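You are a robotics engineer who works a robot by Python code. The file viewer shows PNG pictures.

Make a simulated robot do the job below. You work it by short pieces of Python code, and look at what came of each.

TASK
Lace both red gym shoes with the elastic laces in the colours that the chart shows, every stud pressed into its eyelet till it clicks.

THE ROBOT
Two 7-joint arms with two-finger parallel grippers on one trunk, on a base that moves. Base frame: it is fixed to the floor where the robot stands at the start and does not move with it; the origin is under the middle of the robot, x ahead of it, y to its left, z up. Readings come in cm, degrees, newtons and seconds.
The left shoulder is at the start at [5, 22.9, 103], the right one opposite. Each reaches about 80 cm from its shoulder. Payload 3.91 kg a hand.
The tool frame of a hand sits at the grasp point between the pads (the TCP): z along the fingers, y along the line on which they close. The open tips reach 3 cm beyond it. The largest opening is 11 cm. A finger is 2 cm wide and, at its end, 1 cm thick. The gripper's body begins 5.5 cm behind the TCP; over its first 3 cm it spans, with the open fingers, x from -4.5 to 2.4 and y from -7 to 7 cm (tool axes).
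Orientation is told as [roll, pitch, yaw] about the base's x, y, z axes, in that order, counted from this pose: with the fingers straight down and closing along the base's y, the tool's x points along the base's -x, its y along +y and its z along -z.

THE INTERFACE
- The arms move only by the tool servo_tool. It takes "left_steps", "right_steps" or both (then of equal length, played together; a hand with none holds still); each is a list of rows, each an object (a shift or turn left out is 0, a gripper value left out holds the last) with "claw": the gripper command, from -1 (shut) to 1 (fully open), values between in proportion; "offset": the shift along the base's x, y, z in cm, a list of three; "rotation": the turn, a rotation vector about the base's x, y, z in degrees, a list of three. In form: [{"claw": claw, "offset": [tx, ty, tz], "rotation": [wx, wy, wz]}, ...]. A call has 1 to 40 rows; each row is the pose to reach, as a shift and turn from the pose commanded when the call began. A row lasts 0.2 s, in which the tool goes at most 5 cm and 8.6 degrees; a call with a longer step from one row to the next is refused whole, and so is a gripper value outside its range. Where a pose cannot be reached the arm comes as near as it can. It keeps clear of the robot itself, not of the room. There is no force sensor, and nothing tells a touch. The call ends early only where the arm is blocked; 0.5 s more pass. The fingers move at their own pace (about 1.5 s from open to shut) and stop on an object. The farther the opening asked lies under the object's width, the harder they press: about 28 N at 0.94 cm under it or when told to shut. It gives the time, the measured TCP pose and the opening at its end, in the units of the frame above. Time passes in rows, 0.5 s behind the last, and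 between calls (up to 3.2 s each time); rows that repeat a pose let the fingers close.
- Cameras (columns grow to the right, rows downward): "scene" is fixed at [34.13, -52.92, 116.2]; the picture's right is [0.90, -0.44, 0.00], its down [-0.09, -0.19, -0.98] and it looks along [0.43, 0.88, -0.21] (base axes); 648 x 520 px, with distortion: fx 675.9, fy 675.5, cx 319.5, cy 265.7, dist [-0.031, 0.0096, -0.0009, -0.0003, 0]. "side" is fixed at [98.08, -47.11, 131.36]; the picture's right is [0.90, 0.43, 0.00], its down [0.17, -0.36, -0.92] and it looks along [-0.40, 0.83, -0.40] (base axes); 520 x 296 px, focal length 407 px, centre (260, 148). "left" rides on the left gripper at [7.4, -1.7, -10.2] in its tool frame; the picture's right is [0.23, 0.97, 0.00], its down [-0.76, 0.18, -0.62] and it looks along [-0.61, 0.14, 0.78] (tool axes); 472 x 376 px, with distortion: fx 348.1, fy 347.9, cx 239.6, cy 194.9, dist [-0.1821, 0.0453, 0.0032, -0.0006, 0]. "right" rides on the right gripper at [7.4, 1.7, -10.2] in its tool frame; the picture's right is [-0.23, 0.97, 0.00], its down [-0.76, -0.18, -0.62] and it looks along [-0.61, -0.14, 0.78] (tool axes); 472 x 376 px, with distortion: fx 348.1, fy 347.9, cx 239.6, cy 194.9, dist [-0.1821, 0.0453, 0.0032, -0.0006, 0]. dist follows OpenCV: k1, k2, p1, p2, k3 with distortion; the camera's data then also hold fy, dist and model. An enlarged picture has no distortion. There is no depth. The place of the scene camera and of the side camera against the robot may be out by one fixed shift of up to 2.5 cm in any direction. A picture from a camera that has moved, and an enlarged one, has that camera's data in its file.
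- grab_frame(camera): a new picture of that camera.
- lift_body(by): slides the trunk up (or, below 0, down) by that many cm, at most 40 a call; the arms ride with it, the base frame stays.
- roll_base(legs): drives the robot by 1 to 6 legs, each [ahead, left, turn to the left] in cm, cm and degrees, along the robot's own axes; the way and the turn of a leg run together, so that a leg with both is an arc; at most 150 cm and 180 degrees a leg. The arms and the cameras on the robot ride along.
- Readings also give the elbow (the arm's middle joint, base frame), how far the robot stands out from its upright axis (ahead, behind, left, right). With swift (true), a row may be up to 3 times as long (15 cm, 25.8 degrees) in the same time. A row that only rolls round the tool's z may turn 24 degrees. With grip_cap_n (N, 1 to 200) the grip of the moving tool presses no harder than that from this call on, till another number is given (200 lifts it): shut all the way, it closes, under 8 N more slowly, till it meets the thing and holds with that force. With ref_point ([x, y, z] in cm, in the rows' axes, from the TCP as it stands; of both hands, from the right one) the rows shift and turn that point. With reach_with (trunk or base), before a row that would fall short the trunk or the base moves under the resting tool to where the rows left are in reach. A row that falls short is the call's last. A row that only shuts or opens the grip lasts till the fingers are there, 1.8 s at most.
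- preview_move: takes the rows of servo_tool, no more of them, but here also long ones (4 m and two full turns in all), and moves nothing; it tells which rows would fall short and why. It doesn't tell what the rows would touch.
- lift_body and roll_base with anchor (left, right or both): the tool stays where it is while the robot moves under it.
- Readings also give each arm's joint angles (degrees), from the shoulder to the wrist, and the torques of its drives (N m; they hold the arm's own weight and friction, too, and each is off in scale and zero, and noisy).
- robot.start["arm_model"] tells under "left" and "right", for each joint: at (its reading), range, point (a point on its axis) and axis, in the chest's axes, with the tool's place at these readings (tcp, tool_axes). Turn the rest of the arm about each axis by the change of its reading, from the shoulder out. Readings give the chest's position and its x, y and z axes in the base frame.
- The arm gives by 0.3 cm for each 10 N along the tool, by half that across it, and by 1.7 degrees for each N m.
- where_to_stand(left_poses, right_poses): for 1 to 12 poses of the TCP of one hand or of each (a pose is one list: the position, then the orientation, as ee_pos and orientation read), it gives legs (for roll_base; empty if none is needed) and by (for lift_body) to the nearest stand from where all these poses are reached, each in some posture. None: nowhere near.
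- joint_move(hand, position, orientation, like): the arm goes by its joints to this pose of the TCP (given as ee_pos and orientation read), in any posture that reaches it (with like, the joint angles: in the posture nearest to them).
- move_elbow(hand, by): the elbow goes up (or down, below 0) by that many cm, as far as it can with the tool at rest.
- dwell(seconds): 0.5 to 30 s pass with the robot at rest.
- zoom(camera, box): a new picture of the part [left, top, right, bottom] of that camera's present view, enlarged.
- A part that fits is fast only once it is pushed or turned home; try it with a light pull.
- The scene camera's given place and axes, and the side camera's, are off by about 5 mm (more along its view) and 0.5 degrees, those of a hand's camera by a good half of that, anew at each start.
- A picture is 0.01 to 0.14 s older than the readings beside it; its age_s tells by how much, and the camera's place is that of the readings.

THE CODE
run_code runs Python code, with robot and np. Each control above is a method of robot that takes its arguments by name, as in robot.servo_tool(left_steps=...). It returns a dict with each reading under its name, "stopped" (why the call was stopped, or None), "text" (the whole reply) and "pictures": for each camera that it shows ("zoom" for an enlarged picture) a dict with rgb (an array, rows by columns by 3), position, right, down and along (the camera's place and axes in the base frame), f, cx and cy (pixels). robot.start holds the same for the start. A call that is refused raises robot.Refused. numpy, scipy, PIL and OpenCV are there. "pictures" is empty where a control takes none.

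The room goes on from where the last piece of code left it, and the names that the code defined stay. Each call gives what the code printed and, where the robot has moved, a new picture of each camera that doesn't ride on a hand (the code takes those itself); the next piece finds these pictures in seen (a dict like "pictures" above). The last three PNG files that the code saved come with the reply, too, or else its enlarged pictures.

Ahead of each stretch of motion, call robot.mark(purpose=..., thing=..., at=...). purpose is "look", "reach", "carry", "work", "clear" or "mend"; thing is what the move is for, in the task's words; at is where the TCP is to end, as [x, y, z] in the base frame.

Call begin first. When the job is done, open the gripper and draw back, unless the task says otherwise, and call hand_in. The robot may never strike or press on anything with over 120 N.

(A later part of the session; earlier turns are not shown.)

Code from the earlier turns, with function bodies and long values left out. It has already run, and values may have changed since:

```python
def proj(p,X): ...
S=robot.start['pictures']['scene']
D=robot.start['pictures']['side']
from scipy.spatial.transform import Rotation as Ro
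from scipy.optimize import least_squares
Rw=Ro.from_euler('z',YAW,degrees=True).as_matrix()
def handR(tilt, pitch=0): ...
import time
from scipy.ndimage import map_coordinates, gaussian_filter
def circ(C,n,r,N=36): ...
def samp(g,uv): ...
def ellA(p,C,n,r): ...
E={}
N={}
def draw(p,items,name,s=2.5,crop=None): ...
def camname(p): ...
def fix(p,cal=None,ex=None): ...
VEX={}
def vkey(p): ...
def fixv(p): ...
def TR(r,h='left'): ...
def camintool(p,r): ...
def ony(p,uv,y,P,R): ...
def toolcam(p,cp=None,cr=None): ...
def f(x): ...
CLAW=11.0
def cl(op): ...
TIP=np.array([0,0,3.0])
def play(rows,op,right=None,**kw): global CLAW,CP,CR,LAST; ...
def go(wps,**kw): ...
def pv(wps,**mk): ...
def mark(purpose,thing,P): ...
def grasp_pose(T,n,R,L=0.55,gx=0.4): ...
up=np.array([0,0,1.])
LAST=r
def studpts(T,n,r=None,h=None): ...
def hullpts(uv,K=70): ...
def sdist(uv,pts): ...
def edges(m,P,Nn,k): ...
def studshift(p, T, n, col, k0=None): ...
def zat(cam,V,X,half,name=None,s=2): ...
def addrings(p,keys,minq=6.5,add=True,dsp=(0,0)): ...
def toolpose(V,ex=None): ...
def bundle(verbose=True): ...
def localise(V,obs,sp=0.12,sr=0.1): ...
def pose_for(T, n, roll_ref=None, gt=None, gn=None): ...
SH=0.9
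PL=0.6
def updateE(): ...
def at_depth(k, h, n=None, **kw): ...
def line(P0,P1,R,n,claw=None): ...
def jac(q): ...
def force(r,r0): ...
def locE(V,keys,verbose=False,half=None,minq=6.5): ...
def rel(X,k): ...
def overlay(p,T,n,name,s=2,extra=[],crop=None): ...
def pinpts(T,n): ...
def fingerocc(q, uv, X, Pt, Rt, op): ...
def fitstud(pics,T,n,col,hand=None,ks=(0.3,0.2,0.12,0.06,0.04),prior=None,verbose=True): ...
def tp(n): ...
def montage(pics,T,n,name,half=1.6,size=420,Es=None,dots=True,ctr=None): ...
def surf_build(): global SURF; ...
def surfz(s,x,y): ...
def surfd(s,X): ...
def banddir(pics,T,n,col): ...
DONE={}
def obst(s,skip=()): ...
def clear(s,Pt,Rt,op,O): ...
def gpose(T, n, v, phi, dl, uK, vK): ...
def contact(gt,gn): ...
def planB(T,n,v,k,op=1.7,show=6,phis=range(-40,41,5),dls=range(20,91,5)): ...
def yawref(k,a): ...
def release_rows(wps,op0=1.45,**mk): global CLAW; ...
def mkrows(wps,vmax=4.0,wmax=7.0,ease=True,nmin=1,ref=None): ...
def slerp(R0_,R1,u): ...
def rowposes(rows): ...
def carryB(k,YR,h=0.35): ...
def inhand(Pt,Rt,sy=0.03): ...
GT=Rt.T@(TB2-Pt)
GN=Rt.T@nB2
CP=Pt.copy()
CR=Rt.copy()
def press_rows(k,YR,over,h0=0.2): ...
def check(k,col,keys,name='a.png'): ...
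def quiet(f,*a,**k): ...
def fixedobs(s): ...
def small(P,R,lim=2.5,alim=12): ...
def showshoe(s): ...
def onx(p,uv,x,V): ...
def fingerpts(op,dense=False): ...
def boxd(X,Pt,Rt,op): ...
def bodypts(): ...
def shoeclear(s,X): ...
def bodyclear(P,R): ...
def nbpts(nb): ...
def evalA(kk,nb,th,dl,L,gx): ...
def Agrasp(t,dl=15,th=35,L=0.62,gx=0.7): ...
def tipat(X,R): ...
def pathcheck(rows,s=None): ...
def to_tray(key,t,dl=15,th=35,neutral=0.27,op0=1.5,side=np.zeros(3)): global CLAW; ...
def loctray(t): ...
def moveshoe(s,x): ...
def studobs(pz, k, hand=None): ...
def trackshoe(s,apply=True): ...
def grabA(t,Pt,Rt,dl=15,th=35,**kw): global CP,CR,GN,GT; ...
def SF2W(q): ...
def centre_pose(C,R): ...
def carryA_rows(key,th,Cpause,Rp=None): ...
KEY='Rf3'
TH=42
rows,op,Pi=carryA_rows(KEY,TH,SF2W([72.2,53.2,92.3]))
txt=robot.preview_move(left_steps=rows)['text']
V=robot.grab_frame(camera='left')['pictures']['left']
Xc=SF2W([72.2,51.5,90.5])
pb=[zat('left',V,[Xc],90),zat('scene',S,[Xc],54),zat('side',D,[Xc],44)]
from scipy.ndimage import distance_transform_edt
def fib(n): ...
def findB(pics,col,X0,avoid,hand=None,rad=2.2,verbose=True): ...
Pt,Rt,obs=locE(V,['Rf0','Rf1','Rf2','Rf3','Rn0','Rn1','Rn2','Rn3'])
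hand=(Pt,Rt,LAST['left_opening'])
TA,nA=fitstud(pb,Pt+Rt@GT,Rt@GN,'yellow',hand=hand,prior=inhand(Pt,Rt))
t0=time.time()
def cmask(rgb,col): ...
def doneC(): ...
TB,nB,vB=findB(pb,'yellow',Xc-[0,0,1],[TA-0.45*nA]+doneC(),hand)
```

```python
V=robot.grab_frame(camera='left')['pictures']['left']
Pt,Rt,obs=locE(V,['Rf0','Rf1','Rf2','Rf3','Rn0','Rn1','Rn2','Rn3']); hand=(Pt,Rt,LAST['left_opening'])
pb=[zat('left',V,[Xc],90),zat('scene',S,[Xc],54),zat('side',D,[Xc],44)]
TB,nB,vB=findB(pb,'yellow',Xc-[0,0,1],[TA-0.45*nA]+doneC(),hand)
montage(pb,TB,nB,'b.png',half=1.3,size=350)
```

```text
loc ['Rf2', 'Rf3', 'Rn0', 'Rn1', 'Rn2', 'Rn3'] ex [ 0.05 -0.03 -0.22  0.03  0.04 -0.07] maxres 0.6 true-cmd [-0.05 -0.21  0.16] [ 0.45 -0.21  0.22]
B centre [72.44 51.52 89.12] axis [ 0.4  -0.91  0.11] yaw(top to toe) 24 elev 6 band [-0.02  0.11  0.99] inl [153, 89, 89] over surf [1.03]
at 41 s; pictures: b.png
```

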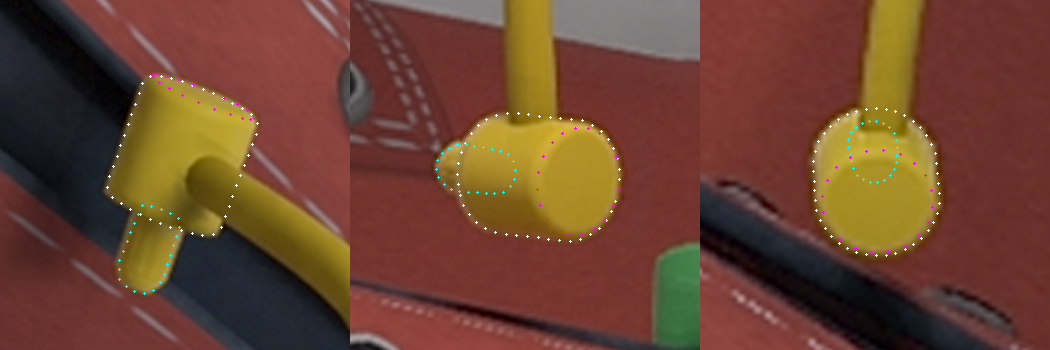

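```python
GT=np.array([0.49,-0.02,2.36]); GN=np.array([-0.26,-0.02,-0.965]); GN/=np.linalg.norm(GN)
CP=Pt.copy(); CR=Rt.copy()
YR=yawref(KEY,TH)
def lay_wps(key,YR,Bland,hang,h=0.3):
    Ph,Rh=at_depth(key,h,roll_ref=YR); ref=GT-0.45*GN; Ch=Ph+Rh@ref
    C1=Bland-hang+[0,0,-0.1]
    a=C1-Bland; b=Ch-Bland; m=a/np.linalg.norm(a)+b/np.linalg.norm(b); m/=np.linalg.norm(m)
    C2=Bland+m*(np.linalg.norm(a)+np.linalg.norm(b))/2*0.97
    return [(centre_pose(C1,Rh),Rh,None),(centre_pose(C2,Rh),Rh,None),(Ph,Rh,None)]
def onsurf(s,x,y,h=0.47): 
    X=SF2W([x,y,float(surfz(s,np.array(x),np.array(y)))+h]); X[2]+=h-surfd(s,X)[0]; return X
hang=(TB-0.45*nB)-(TA-0.45*nA)
Bl=onsurf('R',71.7,50.65)
wps=lay_wps(KEY,YR,Bl,hang)
rows,op=mkrows(wps,vmax=1.0,ref=GT-0.45*GN); pathcheck(rows)
for P,R in rowposes(rows): print(surfd('R',P+R@(GT-1.5*GN)),boxd(obst('R'),P,R,0.74).min().round(2),end=' | ')
r=play(rows,op); rfree=r
def freekeys(s): return [k for k in E if k[0]==s and k not in DONE]
def locS(V,s,skip=(),op=None):
    # hand against the shoe, by free eyelets and finished studs
    W=472;H=376; obs=[]; op=LAST['left_opening'] if op is None else op; P0,R0_=toolpose(V); hand=(P0,R0_,op)
    vis=lambda X:(lambda c:14<c[0]<W-14 and 14<c[1]<205+0.13*(c[0]-100))(proj(fixv(V),X)[0])
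    for k in [k for k in E if k not in skip and (k[0]==s or k in DONE or k[1]=='n')]:
        X=E[k]+(0.45*N[k] if k in DONE else 0); wt=1 if k[0]==s else 2.5
        if not vis(X): continue
        o=np.array(V['position'])-X; o/=np.linalg.norm(o)
        if k not in DONE and o@N[k]<0.25: continue
        if k[0]!=s and len(obs)>=6: continue
        pz=zat('left',V,[X],40); q=fixv(pz)
        if fingerocc(q,proj(q,X),X,*hand).any(): continue
        if k in DONE:
            so=studobs(pz,k,hand)
            if so is not None and np.abs(so[1]).max()<0.4: obs.append((pz,k,E[k]+SH*N[k],so[0],0.025*so[3]*wt))
        else:
            it,res=quiet(addrings,pz,[k],add=False,minq=6.3)
            for k_,c,A in res:
                s1=np.linalg.svd(A)[1]; s0=np.linalg.svd(ellA(q,E[k],N[k],0.277))[1]
                if abs(s1[0]/s0[0]-1)<0.08 and abs(s1[1]-s0[1])<0.1*s0[0]: obs.append((pz,k,E[k],c,0.035*s1[0]*wt))
    if not obs: print('NO FEATURES'); return P0,R0_
    def f(x): return np.r_[np.concatenate([(proj(fix(p,None,x),X)[0]-uv)/s_ for p,k,X,uv,s_ in obs]),x[:3]/0.12,x[3:]/0.1]
    s_=least_squares(f,np.zeros(6),loss='soft_l1',f_scale=2); VEX[vkey(V)]=s_.x
    Pt,Rt=toolpose(V); sd=np.sqrt(np.diag(np.linalg.inv(s_.jac.T@s_.jac)))
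    print('loc',' '.join(o[1] for o in obs),'ex',s_.x[:3],'sd',sd[:3],'maxres',np.abs(s_.fun[:-6]).max().round(1),'true-cmd',Pt-CP,Ro.from_matrix(Rt@CR.T).as_rotvec(degrees=True))
    return Pt,Rt
def look(s,X,half=45,skip=()):
    V=robot.grab_frame(camera='left')['pictures']['left']; Pt,Rt=locS(V,s,skip)
    pb=[zat('left',V,[X],half),zat('scene',S,[X],54),zat('side',D,[X],44)]
    return V,Pt,Rt,pb,(Pt,Rt,LAST['left_opening'])
trackshoe('R')
Xc=(E['Rf3']+E['Rn3'])/2+[0,0,1]
V,Pt,Rt,pb,hand=look('R',Xc,95,skip=(KEY,))
print('tip rel',rel(Pt+Rt@(GT-1.5*GN),KEY))
montage(pb,Pt+Rt@GT,Rt@GN,'a.png',half=3.3,size=460,ctr=Xc)
```

```text
clear fingers/body/room [(2.7, 7.6, 7.9), (2.4, 7.3, 8.0), (2.4, 7.1, 7.5), (2.1, 6.6, 7.1), (1.7, 5.8, 6.9), (1.2, 5.1, 6.7)]
[2.8] 3.21 | [2.29] 2.72 | [1.85] 2.47 | [1.42] 1.58 | [0.96] 0.85 | [0.49] 0.52 | t 42.4 rows 6 stop None | read-cmd [-0.18  0.17 -0.25] [-0.32 -0.03  0.01] open 0.74 q [85.4, 61.1, -102.0, 67.4, -55.4, 89.8, -51.0] elbow [58.27, 60.72, 113.95]
  scene Rn4 [-0.01  0.  ] 48;  side Rn4 [-0.01  0.01] 41;shoe R moved [-0.    0.   -0.02] n 10 maxres 0.7
loc Rf0 Rn1 Rf1 Rn2 Rn3 Rf4 ex [-0.08 -0.02 -0.04] sd [0.03 0.03 0.03] maxres 1.9 true-cmd [-0.01  0.19 -0.16] [-0.36 -0.04 -0.03]
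tip rel [-0.01  0.22  0.3 ]
at 43 s; pictures: scene, side, a.png
```

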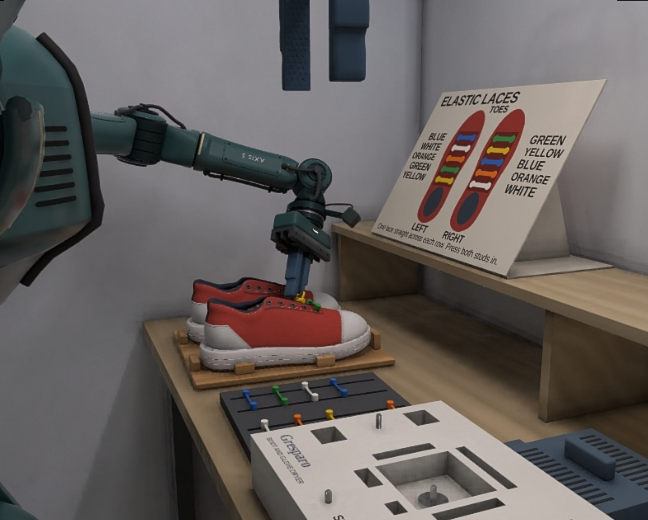

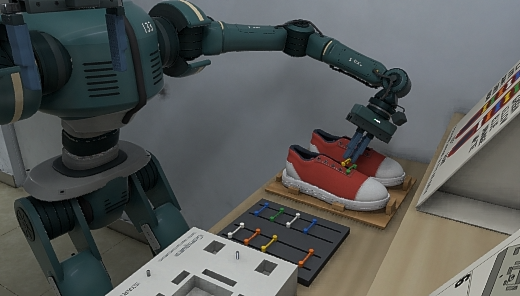

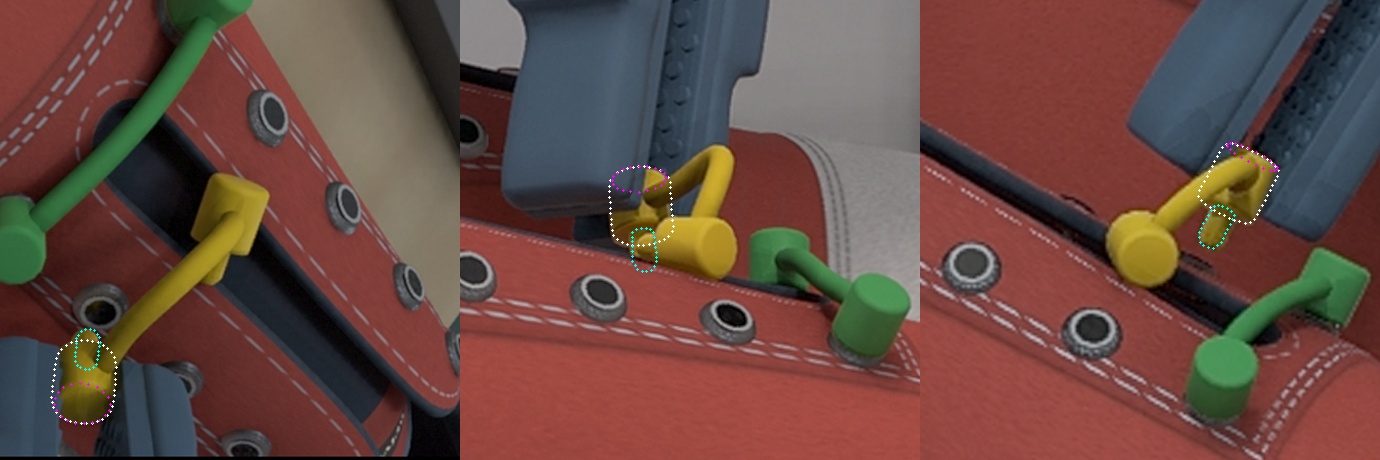

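```python
def align(key,YR,Pt,Rt,h=0.12,gain=1.0):
    global CP,CR
    CP=CP+gain*(Pt-CP); CR=slerp(CR,Rt,gain)
    P0,R0_=at_depth(key,h,roll_ref=YR); small(P0,R0_,2.0,25)
    rows,op=mkrows([(P0,R0_,None)],ref=GT-1.5*GN,vmax=0.3,wmax=5,ease=False)
    return play(rows,0.0)
def press(key,YR,Pt,Rt,over,col,rfree,pull=0.17):
    global CP,CR
    CP=Pt.copy(); CR=Rt.copy()
    P0,Re=at_depth(key,0.05,roll_ref=YR); Pe,Re=at_depth(key,-PL-over,roll_ref=YR); small(Pe,Re,1.6,8)
    mark('work',col+' lace: press its stud into the eyelet',Pe)
    r=play(line(CP,P0,Re,1)+line(P0,Pe,Re,4),0.0); F=force(r,rfree); print('  press force',F,round(F@N[key],1))
    V=robot.grab_frame(camera='left')['pictures']['left']; P1,R1=locS(V,key[0],(key,)); u1=rel(P1+R1@(GT-SH*GN),key); print('  underside',u1)
    return u1,F@N[key]
def pull(key,YR,col,rfree,amount=0.17,name='a.png'):
    Pp,Rp=at_depth(key,-PL+amount,roll_ref=YR); small(Pp,Rp,0.9,1)
    mark('work',col+' lace: light pull on its stud',Pp)
    r=play(line(CP,Pp,Rp,2),0.0); F=force(r,rfree); print('  pull force',F,round(F@N[key],1))
    V,P1,R1,pb,hand=look(key[0],E[key]+0.45*N[key],45,(key,)); u=rel(P1+R1@(GT-SH*GN),key); print('  underside',u)
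    montage(pb,E[key]+SH*N[key],N[key],name,half=1.3,size=380)
    return u
rfree=align(KEY,YR,Pt,Rt)
V,Pt,Rt,pb,hand=look('R',E[KEY]+N[KEY],45,(KEY,))
e=rel(Pt+Rt@(GT-1.5*GN),KEY); print('tip rel',e); montage(pb,Pt+Rt@GT,Rt@GN,'b.png',half=1.3,size=380)
assert np.hypot(e[0],e[1])<0.12
u1,F1=press(KEY,YR,Pt,Rt,0.35,'yellow',rfree)
if u1[2]<0.08: u2=pull(KEY,YR,'yellow',rfree)
```

```text
t 43.2 rows 1 stop None | read-cmd [-0.11 -0.21 -0.03] [ 0.23  0.4  -0.3 ] open 0.74 q [85.6, 60.6, -102.1, 67.7, -55.8, 89.9, -50.0] elbow [58.31, 60.33, 114.11]
loc Rf0 Rn1 Rf1 Rn2 Rn3 Rn4 Rf4 ex [ 0.05 -0.09 -0.08] sd [0.03 0.03 0.03] maxres 1.7 true-cmd [ 0.05 -0.02  0.02] [0.28 0.13 0.01]
tip rel [ 0.04 -0.01  0.13]
t 44.6 rows 5 stop None | read-cmd [-0.1   0.01  0.17] [-0.49 -0.14  0.11] open 0.74 q [84.7, 61.0, -101.8, 68.8, -55.5, 88.2, -50.0] elbow [58.36, 60.68, 113.73]
  press force [-4.86 -2.91 -3.01] -5.2
loc Rf0 Rn1 Rn2 Rn3 Rn4 Rf4 ex [ 0.1   0.03 -0.02] sd [0.03 0.03 0.03] maxres 1.5 true-cmd [0.07 0.19 0.24] [-0.41 -0.24  0.2 ]
  underside [ 0.01 -0.03 -0.04]
t 45.5 rows 2 stop None | read-cmd [-0.13 -0.19 -0.23] [-0.37  0.05 -0.01] open 0.74 q [84.7, 61.1, -101.8, 68.8, -55.6, 88.5, -50.0] elbow [57.8, 61.23, 114.05]
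  pull force [-4.49  1.39  5.6 ] 4.0
loc Rf0 Rn1 Rn2 Rn3 Rn4 Rf4 ex [ 0.05 -0.08 -0.25] sd [0.03 0.03 0.03] maxres 1.1 true-cmd [-0.02 -0.12 -0.12] [-0.43 -0.25 -0.14]
  underside [ 0.02 -0.03  0.  ]
at 46 s; pictures: scene, side, b.png, a.png
```

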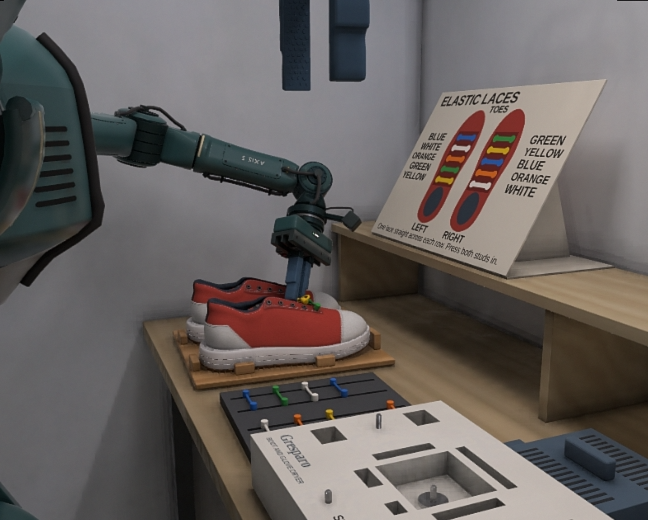

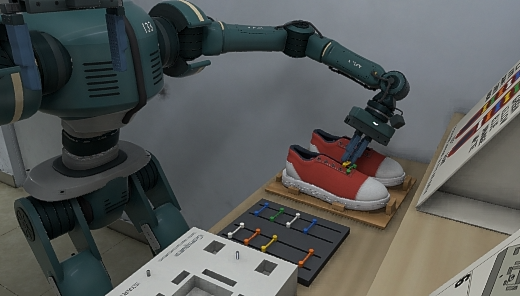

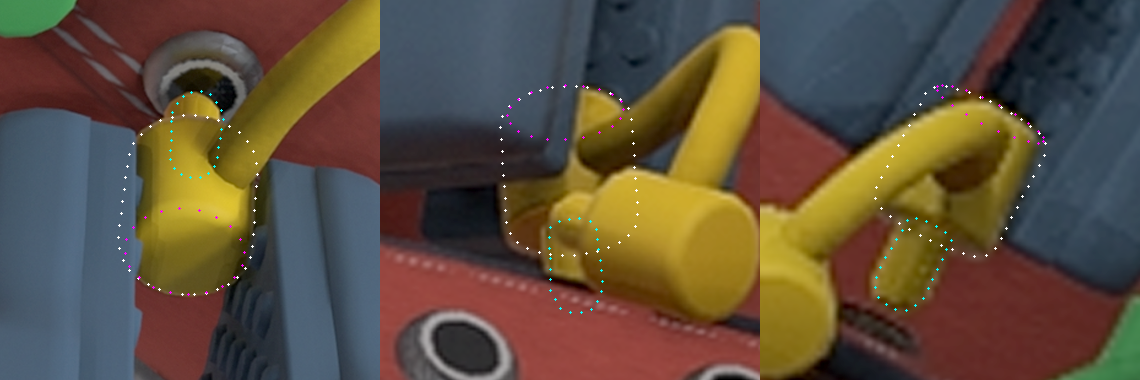

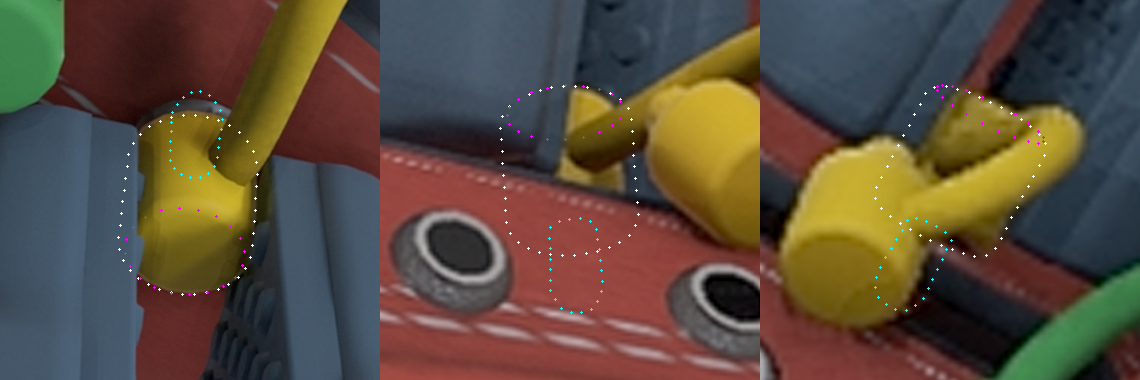

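```python
DONE[KEY]='yellow'
trackshoe('R')
Xc=(E['Rf3']+E['Rn3'])/2+[0,0,1]
V,Pt,Rt,pb,hand=look('R',Xc,95,skip=(KEY,))
TB,nB,vB=findB(pb,'yellow',Xc,doneC(),hand)
montage(pb,TB,nB,'a.png',half=3.0,size=460,ctr=Xc)
```

```text
scene Rn4 [-0.06 -0.04] 49;  side Rn4 [ 0.04 -0.05] 41;shoe R moved [-0.01  0.11  0.37] n 10 maxres 0.9
loc Rn0 Rf0 Rn1 Rn2 Rn3 Rn4 Rf4 ex [-0.01  0.01 -0.2 ] sd [0.03 0.03 0.03] maxres 1.2 true-cmd [-0.06 -0.01 -0.13] [-0.35 -0.21 -0.02]
B centre [72.93 51.19 88.33] axis [ 0.15 -0.96 -0.24] yaw(top to toe) 9 elev -14 band [ 0.75 -0.05  0.66] inl [108, 65, 58] over surf [0.45]
at 46 s; pictures: a.png
```

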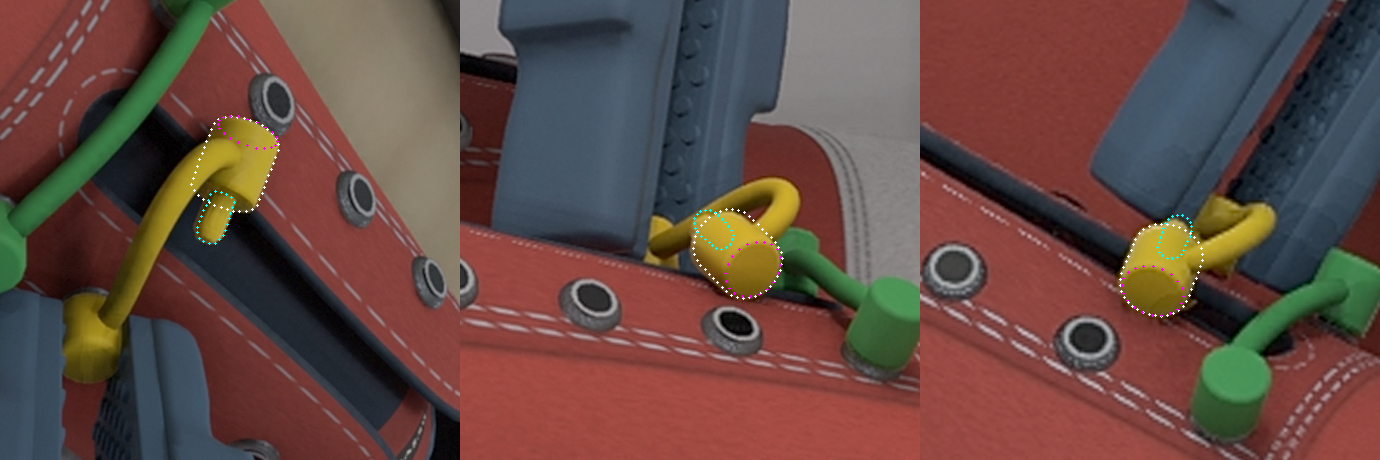

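```python
def bandpts(s,i,r=0.18):
    a=E[s+'n%d'%i]+0.45*N[s+'n%d'%i]; b=E[s+'f%d'%i]+0.45*N[s+'f%d'%i]; t=np.linspace(0.08,0.92,14)[:,None]
    X=a+(b-a)*t; X[:,2]+=0.3*4*(t*(1-t))[:,0]; X[:,2]+=np.maximum(0,0.2-surfd(s,X))
    ex=Rw@[1,0,0]
    return np.vstack([X+r*(np.cos(u)*ex+np.sin(u)*up) for u in np.radians([0,45,90,135,180])])
def obst(s,skip=(),parts=False):
    eye=[];st=[];bd=[]
    for k in E:
        if k[0]!=s or k in skip: continue
        eye+=[circ(E[k]-0.02*N[k],N[k],0.3,10),circ(E[k]-0.12*N[k],N[k],0.41,10)]
        if k in DONE: st.append(nbpts(k))
    for i in range(5):
        if s+'n%d'%i in DONE and s+'f%d'%i in DONE: bd.append(bandpts(s,i))
    far=[np.array([[0,0,0.]])]
    if parts: return np.vstack(eye),np.vstack(st+far),np.vstack(bd+far)
    return np.vstack(eye+st+bd)
def boxd(X,Pt,Rt,op):
    Q=(np.atleast_2d(X)-Pt)@Rt; th=np.interp(3-Q[:,2],[0,0.2,0.5,1.0],[0.85,1.0,1.08,1.15])
    d=np.stack([np.abs(Q[:,0])-1,np.abs(np.abs(Q[:,1])-op/2-th/2)-th/2,Q[:,2]-3],1)
    return np.linalg.norm(np.maximum(d,0),axis=1)+np.minimum(d.max(1),0)
def fc(s,P,R,op,skip=()):
    return [round(float(x),2) for x in [surfd(s,P+fingerpts(op)@R.T).min()]+[boxd(O,P,R,op).min() for O in obst(s,skip,True)]]
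def finecheck(s,rows,skip=()):
    print('surface/eyelets/studs/bands')
    for (P,R),r_ in zip(rowposes(rows),rows):
        op=max(0.74,(r_.get('claw',-1)+1)*5.5); print('  ',(Rw.T@(P+R@TIP)),round(op,2),fc(s,P,R,op,skip),end=''); print()
def cageR(tilt,pitch,yaw): 
    Rr=handR(tilt,pitch); return Ro.from_rotvec(-Rr[:,2]*np.radians(yaw)).as_matrix()@Rr
def Kpose(Kq,R): return SF2W(Kq)-R@[-1,0,3]
# overlay of the green band's model
draw(pb[2],[(proj(fixv(pb[2]),bandpts('R',4)[28:42]),(255,255,255))],'a.png',4,crop=(160,60,400,240))
Ra=cageR(2,9,0); Rc=cageR(-12,12,-3)
w1=(Kpose([72.9,51.6,88.62],Ra),Ra,2.3); w2=(Kpose([72.15,51.55,88.66],Rc),Rc,1.25)
print(fc('R',*w1),fc('R',*w2))
for u in (0.25,0.5,0.75): print(fc('R',w1[0]+(w2[0]-w1[0])*u,slerp(Ra,Rc,u),2.3-1.05*u))
print('B now',Rw.T@(TB-0.45*nB),'target',Rw.T@onsurf('R',72.15,51.15,0.45),Rw.T@E['Rn4'],Rw.T@E['Rn3'])
```

```text
[0.42, 0.63, 0.23, 0.4] [0.31, 0.24, 0.58, 0.9]
[0.4, 0.52, 0.06, 0.32]
[0.38, 0.42, 0.08, 0.39]
[0.34, 0.32, 0.32, 0.61]
B now [72.93 51.19 88.33] target [72.15 51.15 88.58] [74.39 49.93 87.23] [72.49 49.93 87.76]
at 46 s; pictures: a.png
```

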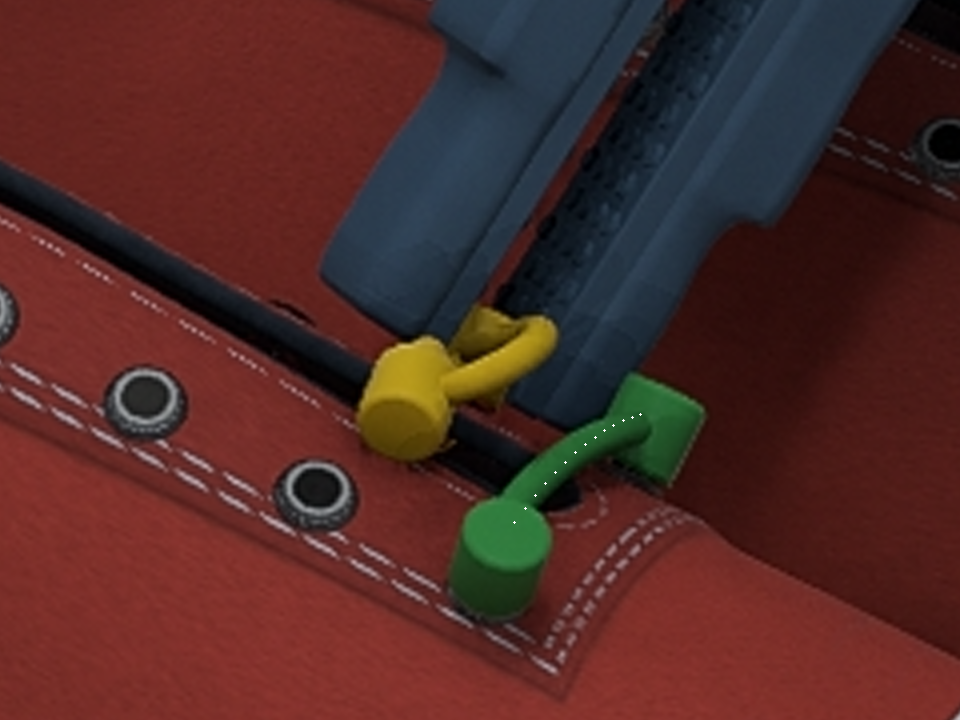

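```python
def releaseA_rows(key,wps,neutral=0.17,op0=1.3,**mk):
    global CLAW
    off=[round(float(x),3) for x in -neutral*N[key]]
    pre=[dict(offset=off,rotation=[0,0,0],claw=-1.0),dict(offset=off,rotation=[0,0,0],claw=cl(op0))]
    c0=CP.copy(); CP[:]=CP-neutral*N[key]; CLAW=op0
    first=(CP-1.9*CR[:,2],CR,op0+0.2)
    rows,op=mkrows([first]+wps,**mk); CP[:]=c0
    for r_ in rows: r_['offset']=[round(a+b,3) for a,b in zip(r_['offset'],off)]
    return pre+rows,op
rows,op=releaseA_rows(KEY,[(w1[0]-2.6*Ra[:,2],slerp(CR,Ra,0.85),2.3),(w1[0]-1.1*Ra[:,2],Ra,2.3)],vmax=2)
finecheck('R',rows[:6],skip=(KEY,)); txt=robot.preview_move(left_steps=rows)['text']; print(len(rows),txt); assert txt.startswith('every row')
mark('reach','yellow lace: its second stud',w2[0])
r=play(rows,op)
trackshoe('R')
V,Pt,Rt,pb,hand=look('R',TB-0.45*nB,70)
TB,nB=fitstud(pb,TB,nB,'yellow',hand=hand); print(Rw.T@(TB-0.45*nB),Rw.T@nB)
montage(pb,TB,nB,'a.png',half=2.5,size=440)
```

```text
surface/eyelets/studs/bands
   [72.15 54.29 87.33] 0.74 [0.27, 0.41, 0.16, 0.83]
   [72.15 54.29 87.33] 1.3 [0.27, 0.34, 0.16, 0.83]
   [72.48 54.84 88.15] 1.39 [1.22, 1.09, 0.27, 1.05]
   [72.73 55.17 88.93] 1.5 [1.99, 1.92, 1.0, 1.61]
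   [72.76 54.86 89.51] 1.65 [2.26, 2.22, 1.3, 1.72]
   [72.86 54.02 90.07] 1.82 [2.38, 2.42, 1.52, 1.88]
12 every row is in reach
t 48.6 rows 12 stop None | read-cmd [-0.12 -0.13 -0.09] [ 0.06 -0.11 -0.41] open 2.24 q [95.7, 58.3, -105.7, 91.8, -80.5, 85.4, -55.6] elbow [59.33, 59.84, 116.7]
  scene Rn4 [-0.03 -0.01] 54;  side Rn4 [ 0.01 -0.01] 49;shoe R moved [-0.01  0.02  0.16] n 10 maxres 0.7
loc Rn0 Rn1 Rn2 Rn3 Rf3 Rn4 ex [ 0.06  0.08 -0.12] sd [0.03 0.03 0.03] maxres 1.8 true-cmd [-0.12 -0.   -0.08] [ 0.02 -0.09 -0.51]
fit T [78.88 40.99 88.25] n [ 0.1  -0.98 -0.14] tilt/pitch [-74.5 122.9] edges [(47, 14), (32, 1), (45, 2)] inliers 120
[72.93 51.11 88.31] [ 0.22 -0.96 -0.14]
at 49 s; pictures: scene, side, a.png
```

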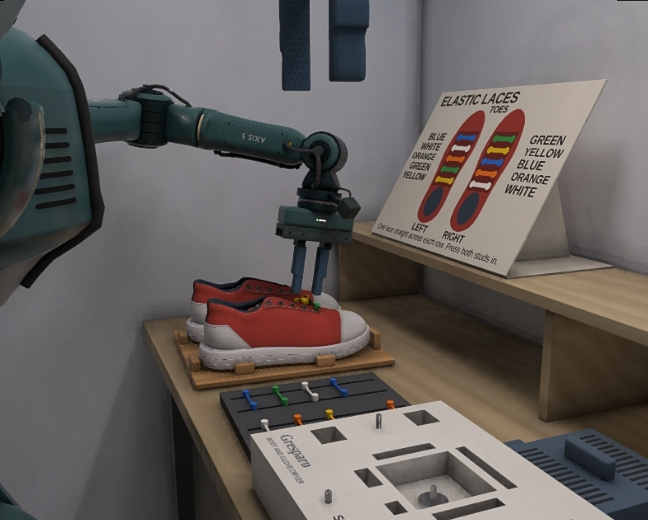

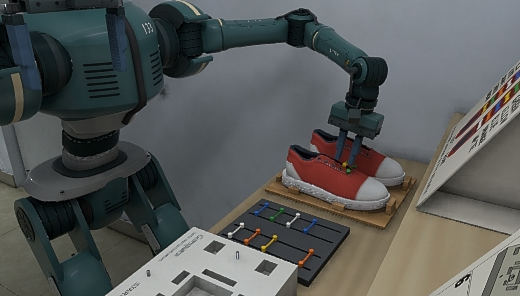

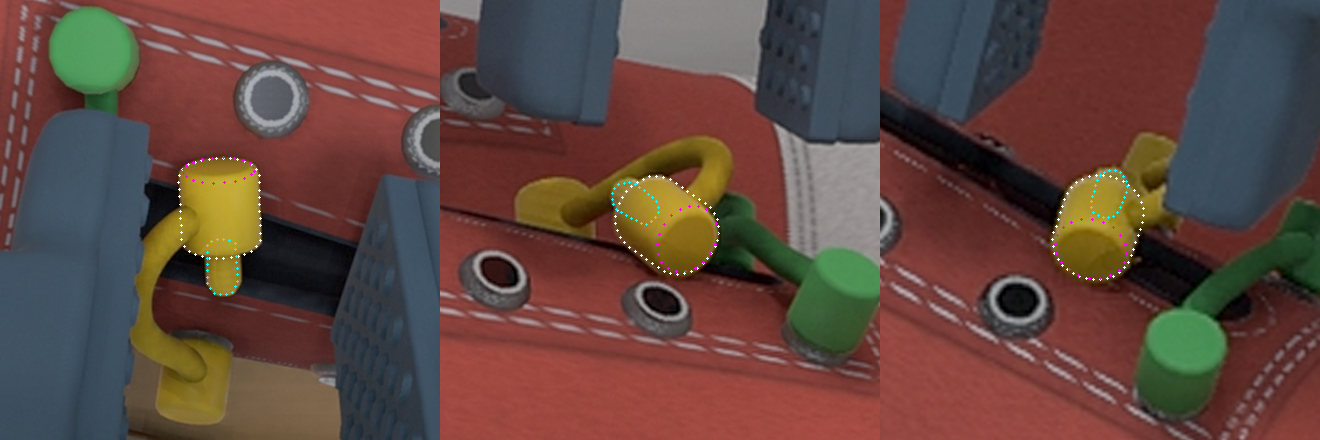

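```python
CP=Pt.copy(); CR=Rt.copy()
Rm_=cageR(0,10,0)
w1=(Kpose([73.0,51.55,88.62],Ra),Ra,2.3); wm=(Kpose([72.5,51.55,88.68],Rm_),Rm_,1.7); w2=(Kpose([72.1,51.5,88.62],Rc),Rc,1.25)
rows,op=mkrows([w1,wm,w2],vmax=0.4,wmax=5)
finecheck('R',rows)
r=play(rows,op)
trackshoe('R')
Xb=onsurf('R',72.15,51.1,0.45)
V,Pt,Rt,pb,hand=look('R',Xb,60)
TB,nB=fitstud(pb,Xb+0.45*nB,nB,'yellow',hand=hand); print(Rw.T@(TB-0.45*nB),Rw.T@nB,'in tool',Rt.T@(TB-Pt),Rt.T@nB)
montage(pb,TB,nB,'a.png',half=2.0,size=440)
```

```text
surface/eyelets/studs/bands
   [72.99 50.58 89.23] 2.3 [1.0, 1.2, 0.81, 0.99]
   [73.   50.56 88.82] 2.3 [0.61, 0.81, 0.41, 0.58]
   [73.   50.55 88.65] 2.29 [0.45, 0.66, 0.24, 0.42]
   [72.53 50.55 88.68] 1.73 [0.43, 0.6, 0.24, 0.49]
   [72.26 50.54 88.64] 1.46 [0.41, 0.5, 0.45, 0.72]
   [72.08 50.53 88.54] 1.29 [0.35, 0.35, 0.62, 0.89]
   [72.01 50.52 88.43] 1.25 [0.28, 0.21, 0.6, 0.92]
t 50.5 rows 7 stop None | read-cmd [ 0.1  -0.09  0.03] [-0.08  0.47  0.2 ] open 1.24 q [95.8, 51.0, -109.4, 92.3, -87.2, 92.1, -51.0] elbow [61.81, 56.76, 116.85]
  scene Rn4 [-0.01  0.01] 52;  side Rn4 [-0.01  0.  ] 45;shoe R moved [-0.    0.    0.04] n 8 maxres 0.6
loc Rn0 Rn1 Rn4 ex [-0.06  0.07 -0.1 ] sd [0.03 0.03 0.05] maxres 0.4 true-cmd [ 0.11 -0.03  0.05] [0.05 0.35 0.2 ]
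fit T [78.18 40.96 88.63] n [-0.22 -0.96  0.15] tilt/pitch [-79.9 -31.5] edges [(31, 0), (14, 0), (20, 0)] inliers 61
[72.38 51.01 88.56] [-0.09 -0.98  0.15] in tool [-0.11 -0.19  2.82] [ 0.94  0.08 -0.33]
at 51 s; pictures: scene, side, a.png
```

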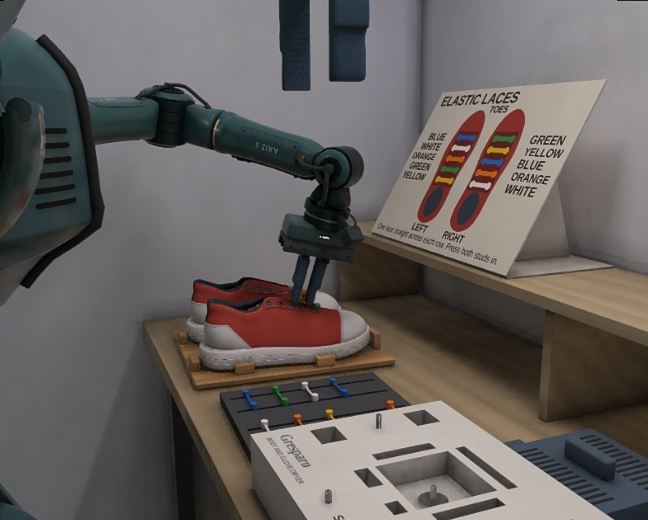

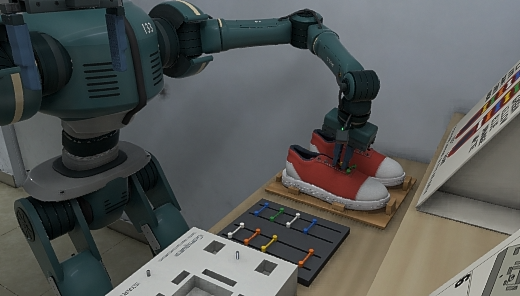

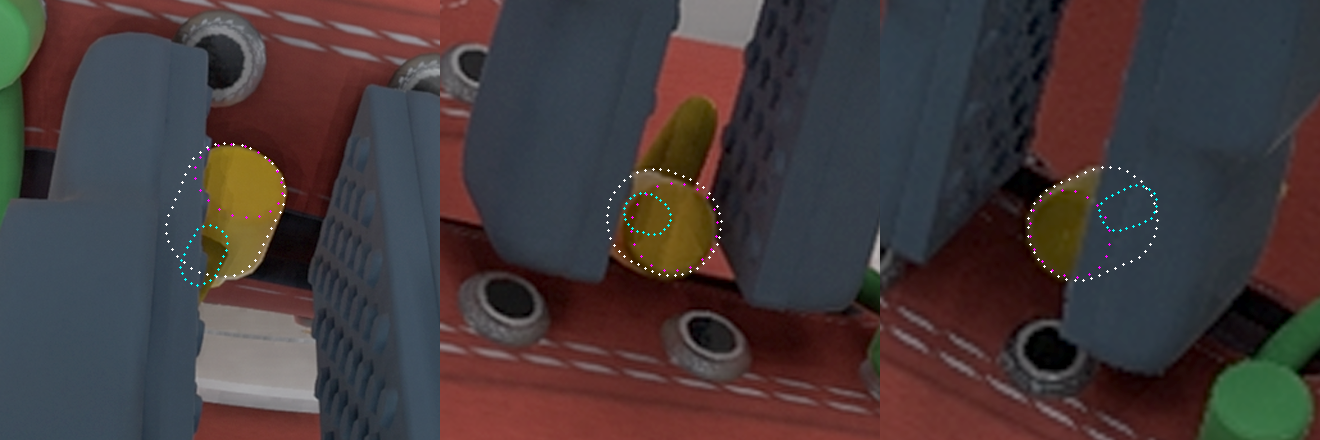

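```python
CP=Pt.copy(); CR=Rt.copy()
Pg=CP+CR@[0.1,-0.05,0.15]; print(fc('R',Pg,CR,1.24))
GT=CR.T@(TB-Pg); GN=CR.T@nB; GT[1]=0; GN[1]=0; GN/=np.linalg.norm(GN); print(GT,GN,contact(GT,GN))
rows=line(CP,Pg,CR,1,claw=1.24); rows+=[dict(rows[-1],claw=-1.0)]
r=play(rows,0.0); assert 0.55<r['left_opening']<0.95
KEY='Rn3'
def tryyaw(key,angs):
    for a_ in angs:
        P2,R2=at_depth(key,-PL,roll_ref=yawref(key,a_)); print(a_,fc(key[0],P2,R2,0.74,(key,)),fc(key[0],P2,R2,1.3,(key,))[2],bodyclear(P2,R2),tp(-R2[:,2]))
tryyaw(KEY,(10,15,20,25,30))
V,Pt,Rt,pb,hand=look('R',TB-0.45*nB,45)
T_,n_=fitstud(pb,Pt+Rt@GT,Rt@GN,'yellow',hand=hand,prior=inhand(Pt,Rt)); print('in tool',Rt.T@(T_-Pt),Rt.T@n_)
montage(pb,T_,n_,'a.png',half=1.4,size=400)
```

```text
[0.22, 0.16, 0.44, 0.78]
[-0.21  0.    2.67] [ 0.94  0.   -0.33] 0.78
t 51.8 rows 2 stop None | read-cmd [-0.09  0.02  0.04] [-0.06 -0.    0.08] open 0.75 q [95.6, 51.0, -109.5, 92.4, -87.3, 91.9, -50.8] elbow [61.86, 56.78, 117.02]
10 [0.24, 0.3, 0.28, 0.53] 0.01 {'R': 4.5, 'L': 6.3, 'Rbox': 4.1, 'Lbox': 5.6, 'wall': 15.9, 'shelf': 13.5, 'dryer': 99.0} [39.5 -5.6]
15 [0.24, 0.32, 0.29, 0.6] 0.08 {'R': 3.7, 'L': 6.5, 'Rbox': 3.8, 'Lbox': 5.8, 'wall': 16.3, 'shelf': 14.2, 'dryer': 99.0} [ 37.6 -11.2]
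20 [0.24, 0.35, 0.33, 0.63] 0.15 {'R': 2.8, 'L': 6.9, 'Rbox': 3.3, 'Lbox': 6.0, 'wall': 16.9, 'shelf': 14.9, 'dryer': 99.0} [ 35.4 -16.4]
25 [0.25, 0.38, 0.38, 0.67] 0.26 {'R': 2.8, 'L': 7.2, 'Rbox': 2.1, 'Lbox': 6.3, 'wall': 17.6, 'shelf': 15.6, 'dryer': 99.0} [ 32.8 -21.2]
30 [0.25, 0.41, 0.46, 0.72] 0.37 {'R': 2.6, 'L': 7.7, 'Rbox': 1.4, 'Lbox': 6.6, 'wall': 18.5, 'shelf': 16.4, 'dryer': 99.0} [ 30.  -25.6]
loc Rn0 Rn1 Rn4 Rf4 ex [-0.03  0.16 -0.09] sd [0.03 0.03 0.04] maxres 0.5 true-cmd [-0.04 -0.02 -0.01] [-0.14 -0.04  0.05]
fit T [78.04 40.93 88.72] n [-0.1  -0.96  0.25] tilt/pitch [-75.4   4.7] edges [(10, 0), (2, 0), (4, 0)] inliers 23
in tool [-0.2  -0.02  2.59] [ 0.9  -0.01 -0.44]
at 52 s; pictures: scene, side, a.png
```

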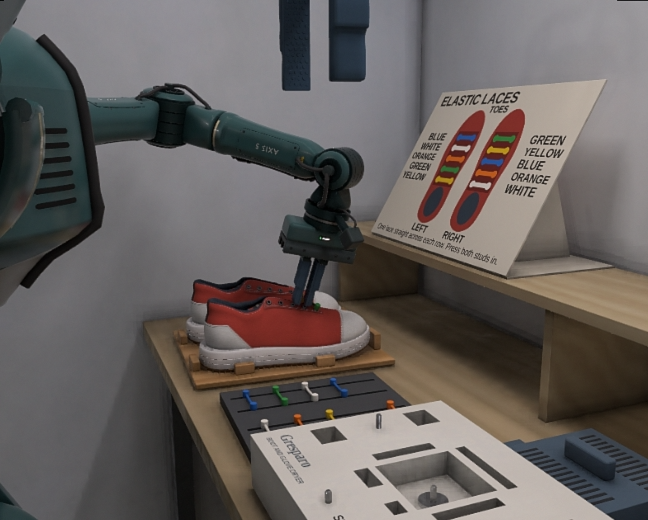

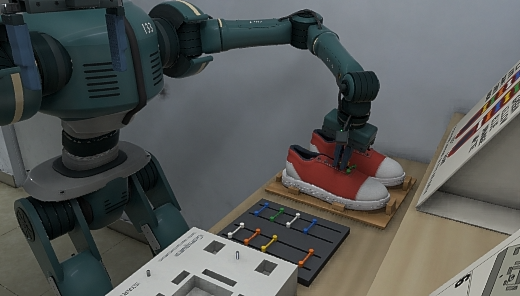

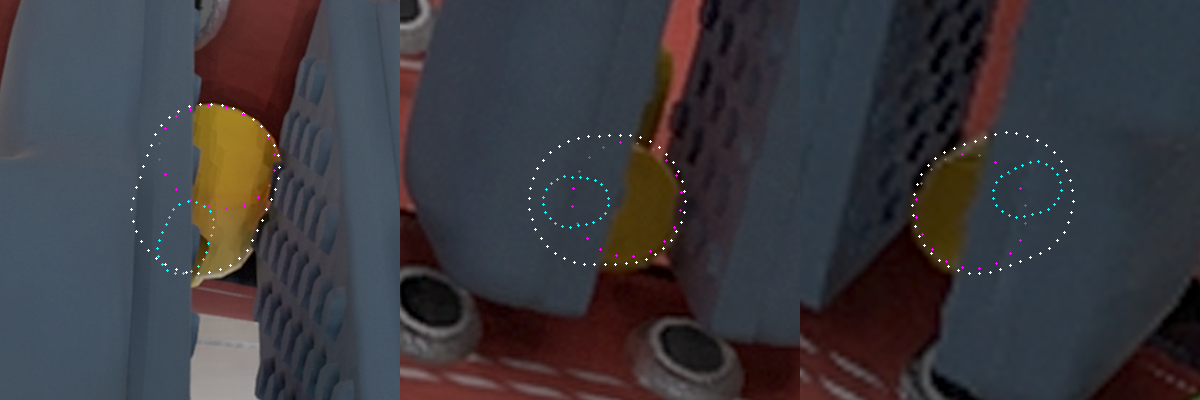

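```python
YR=yawref(KEY,20)
def carryB_go(key,YR,col,h=0.35):
    wps,ref=carryB(key,YR,h); rows,op=mkrows(wps,vmax=1.0,ref=ref); s=key[0]; other=key[0]+('f' if key[1]=='n' else 'n')+key[2]
    o=np.array([[min(fc(s,P,R,0.76)),surfd(s,P+R@(GT-1.5*GN))[0],np.linalg.norm(obst(s)-(P+R@(GT-1.4*GN)),axis=1).min()-0.18,np.linalg.norm(P+R@ref-E[other]-0.45*N[other])] for P,R in rowposes(rows)])
    print('min finger/pin surf/pin obst',o.min(0)[:3],'max band',o[:,3].max().round(2),bodyclear(*rowposes(rows)[-1])); assert o.min(0)[:3].min()>0.08
    txt=robot.preview_move(left_steps=rows)['text']; assert txt.startswith('every row'),txt
    mark('carry',col+' lace: its second stud',wps[-1][0])
    return play(rows,op)
def measureB(key,col,name='a.png'):
    trackshoe(key[0])
    V,Pt,Rt,pb,hand=look(key[0],E[key]+1.2*N[key],45,(key,))
    T,n=fitstud(pb,Pt+Rt@GT,Rt@GN,col,hand=hand,prior=inhand(Pt,Rt,0.04))
    print('in tool',Rt.T@(T-Pt),Rt.T@n,'was',GT,GN,'tip rel',rel(T-1.5*n,key),'eyelet',tp(N[key]))
    montage(pb,T,n,name,half=1.4,size=420)
    return Pt,Rt,T,n,pb
rfree=carryB_go(KEY,YR,'yellow')
Pt,Rt,T_,n_,pb=measureB(KEY,'yellow')
```

```text
min finger/pin surf/pin obst [0.56 0.55 0.33] max band 4.97 {'R': 3.6, 'L': 7.9, 'Rbox': 3.3, 'Lbox': 7.0, 'wall': 17.3, 'shelf': 14.7, 'dryer': 99.0}
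t 54.8 rows 10 stop None | read-cmd [-0.22 -0.15 -0.13] [-0.22  0.12  0.39] open 0.75 q [81.9, 79.6, -97.9, 101.8, -61.2, 49.6, -55.2] elbow [49.62, 66.09, 114.31]
  scene Rn4 [-0.    0.01] 44;  side Rn4 [-0.01  0.  ] 50;shoe R moved [-0.   -0.01 -0.04] n 8 maxres 0.7
loc Rn4 ex [-0.06  0.02 -0.  ] sd [0.04 0.04 0.12] maxres 0.1 true-cmd [-0.08 -0.05 -0.23] [-0.06  0.01  0.21]
fit T [78.56 39.42 89.31] n [ 0.21 -0.46  0.86] tilt/pitch [-25.6  17.2] edges [(10, 0), (6, 3), (14, 4)] inliers 38
in tool [-0.1  -0.04  2.48] [ 0.93 -0.03 -0.36] was [-0.21  0.    2.67] [ 0.94  0.   -0.33] tip rel [-0.06 -0.06  0.33] eyelet [-28.3  16.6]
at 55 s; pictures: scene, side, a.png
```

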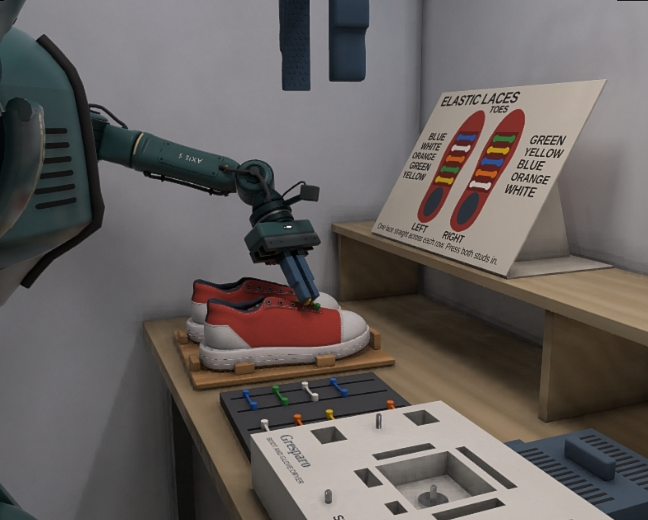

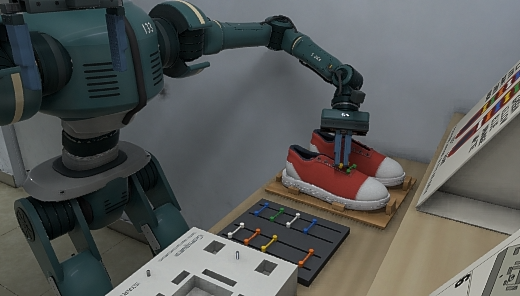

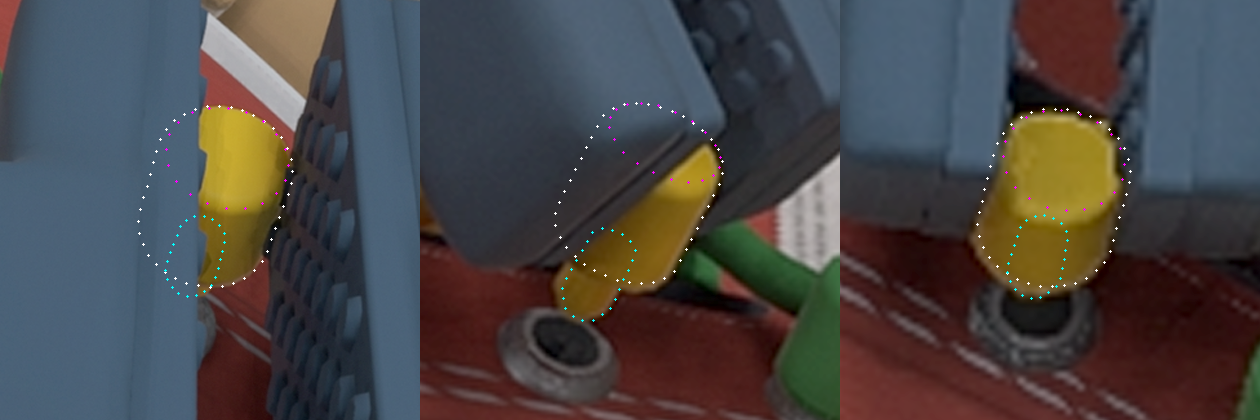

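```python
ORANGE_NEAR=False
def cmask(rgb,col):
    a=gaussian_filter(rgb.astype(float),(0.7,0.7,0)); r,g,b=a[...,0],a[...,1],a[...,2]; s=r+g+b+10; gr=g/(r+2)
    if col=='green': m=np.minimum(np.minimum((g-b)/s-0.03,((g-r)/s+0.11)*0.8)/0.12,np.where((g-b)/s>0.22,(gr-0.95)/0.2,1))
    elif col=='blue': m=np.minimum(((b-g)/s-0.13)/0.08,(b-25)/20)
    elif col=='yellow': m=np.minimum(np.minimum(((g-b)/s-0.1)/0.12,(gr-(0.5 if ORANGE_NEAR else 0.3))/0.15),(1.15-gr)/0.15)
    elif col=='orange': m=np.minimum(np.minimum(((g-b)/s-0.05)/0.08,((r-g)/s-0.13)/0.1),(0.72-gr)/0.12)
    else: m=np.minimum((a.min(2)-65)/35,(0.12-(a.max(2)-a.min(2))/s)/0.06)
    return np.clip(m,0,1)
def refitB(pb,T,n,col,Pt,Rt,key,name='a.png',use=(1,2)):
    hand=(Pt,Rt,LAST['left_opening']); n0=n.copy()
    pr=lambda T,n:np.r_[inhand(Pt,Rt,0.08)(T,n),(n-n0)/0.12]
    T,n=fitstud([pb[i] for i in use],T,n,col,hand=hand,prior=pr,ks=(0.15,0.1,0.06,0.04))
    print('in tool',Rt.T@(T-Pt),Rt.T@n,'tip rel',rel(T-1.5*n,key),'centre rel',rel(T-0.45*n,key)); montage(pb,T,n,name,half=1.2,size=420)
    return T,n
T_,n_=refitB(pb,T_,n_,'yellow',Pt,Rt,KEY)
```

```text
fit T [78.52 39.44 89.33] n [ 0.2  -0.44  0.88] tilt/pitch [-24.3  16.2] edges [(5, 10), (14, 5)] inliers 33
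in tool [-0.11 -0.01  2.44] [ 0.92 -0.02 -0.39] tip rel [-0.09 -0.07  0.34] centre rel [-0.07  0.    1.38]
at 55 s; pictures: a.png
```

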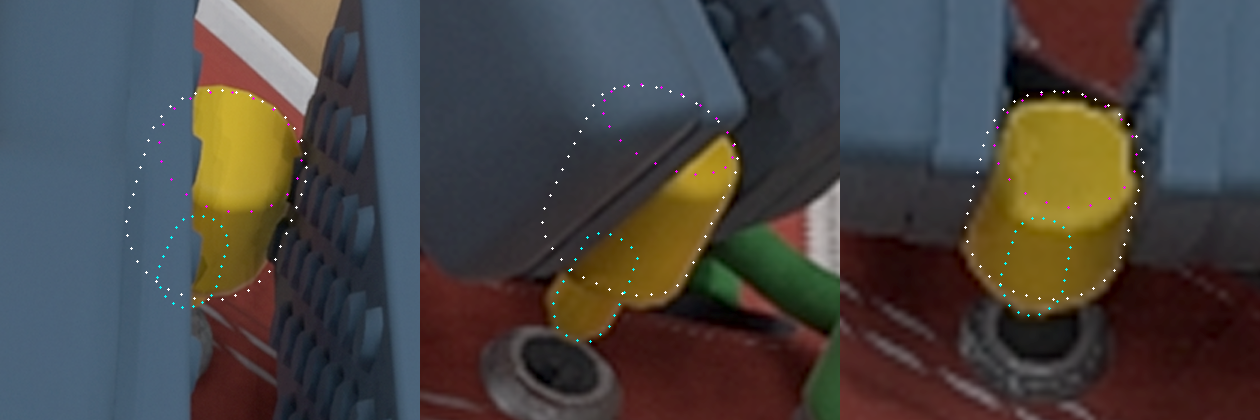

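```python
class Msk(np.ndarray): pass
_cm=cmask
def cmask2(rgb,col):
    m=_cm(rgb,col).view(Msk); m.rgb=gaussian_filter(rgb.astype(float),(0.5,0.5,0)); return m
cmask=cmask2
def edges(m,P,Nn,k):
    rgb=getattr(m,'rgb',None); mm=np.asarray(m)
    t=np.arange(-k-3,k+3.01,0.5); pr=samp(mm,P[:,None,:]+t[None,:,None]*Nn[:,None,:]); out=[];idx=[]
    for j,v in enumerate(pr):
        c=np.where((v[:-1]>=0.5)&(v[1:]<0.5))[0]; c=[i for i in c if abs(t[i])<=k and v[max(0,i-6):i].mean()>0.6 and v[i+1:i+7].mean()<0.4]
        if c:
            i=min(c,key=lambda i:abs(t[i])); tt_=t[i]+0.5*(v[i]-0.5)/(v[i]-v[i+1]); out.append(P[j]+tt_*Nn[j]); idx.append(j)
    out=np.array(out).reshape(-1,2)
    if rgb is not None and len(out):
        u=np.arange(-3,3.01,0.25); Nj=Nn[idx]; G=out[:,None,:]+u[None,:,None]*Nj[:,None,:]
        c=np.stack([samp(rgb[...,i],G) for i in range(3)],-1); ci=c[:,:2].mean(1); co=c[:,-2:].mean(1); d=ci-co
        al=np.einsum('ijk,ik->ij',c-co[:,None],d)/(np.sum(d*d,1)[:,None]+1e-6)
        sh=np.clip(al,0,1).mean(1)*6.25-3.125; good=np.linalg.norm(d,axis=1)>12
        out=out+np.where(good,np.clip(sh,-2,2),0)[:,None]*Nj
    return out,idx
def fingerocc(q,uv,X,Pt,Rt,op):
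    out=np.zeros(len(uv),bool); o=np.array(q['position']); 
    d=((uv[:,0]-q['cx'])/q['f'])[:,None]*q['right']+((uv[:,1]-q['cy'])/q['f'])[:,None]*q['down']+q['along']
    tmax=(X-o)@q['along']+0.2; ot=Rt.T@(o-Pt); dt=d@Rt
    for s in (1,-1):
        ys=sorted([s*(op/2-0.04),s*(op/2+1.2)]); lo=np.array([-1.05,ys[0],-5]); hi=np.array([1.05,ys[1],3.06])
        t1=(lo-ot)/dt; t2=(hi-ot)/dt; tn=np.minimum(t1,t2).max(1); tf=np.maximum(t1,t2).min(1)
        out|=(tn<tf)&(tn<tmax)
    return out
T_,n_=refitB(pb,T_,n_,'yellow',Pt,Rt,KEY)
T2,n2=refitB(pb,T_,n_,'yellow',Pt,Rt,KEY,'b.png',use=(0,1,2))
```

```text
fit T [78.51 39.4  89.26] n [ 0.17 -0.51  0.84] tilt/pitch [-29.   15.5] edges [(9, 10), (16, 1)] inliers 44
in tool [-0.14  0.02  2.52] [ 0.95  0.02 -0.32] tip rel [-0.05 -0.02  0.29] centre rel [-0.07 -0.03  1.33]
fit T [78.53 39.39 89.27] n [ 0.2  -0.5   0.84] tilt/pitch [-28.3  17.1] edges [(12, 0), (9, 10), (16, 0)] inliers 52
in tool [-0.12 -0.01  2.53] [ 0.95 -0.   -0.32] tip rel [-0.06 -0.03  0.3 ] centre rel [-0.06 -0.04  1.35]
at 55 s; pictures: a.png, b.png
```

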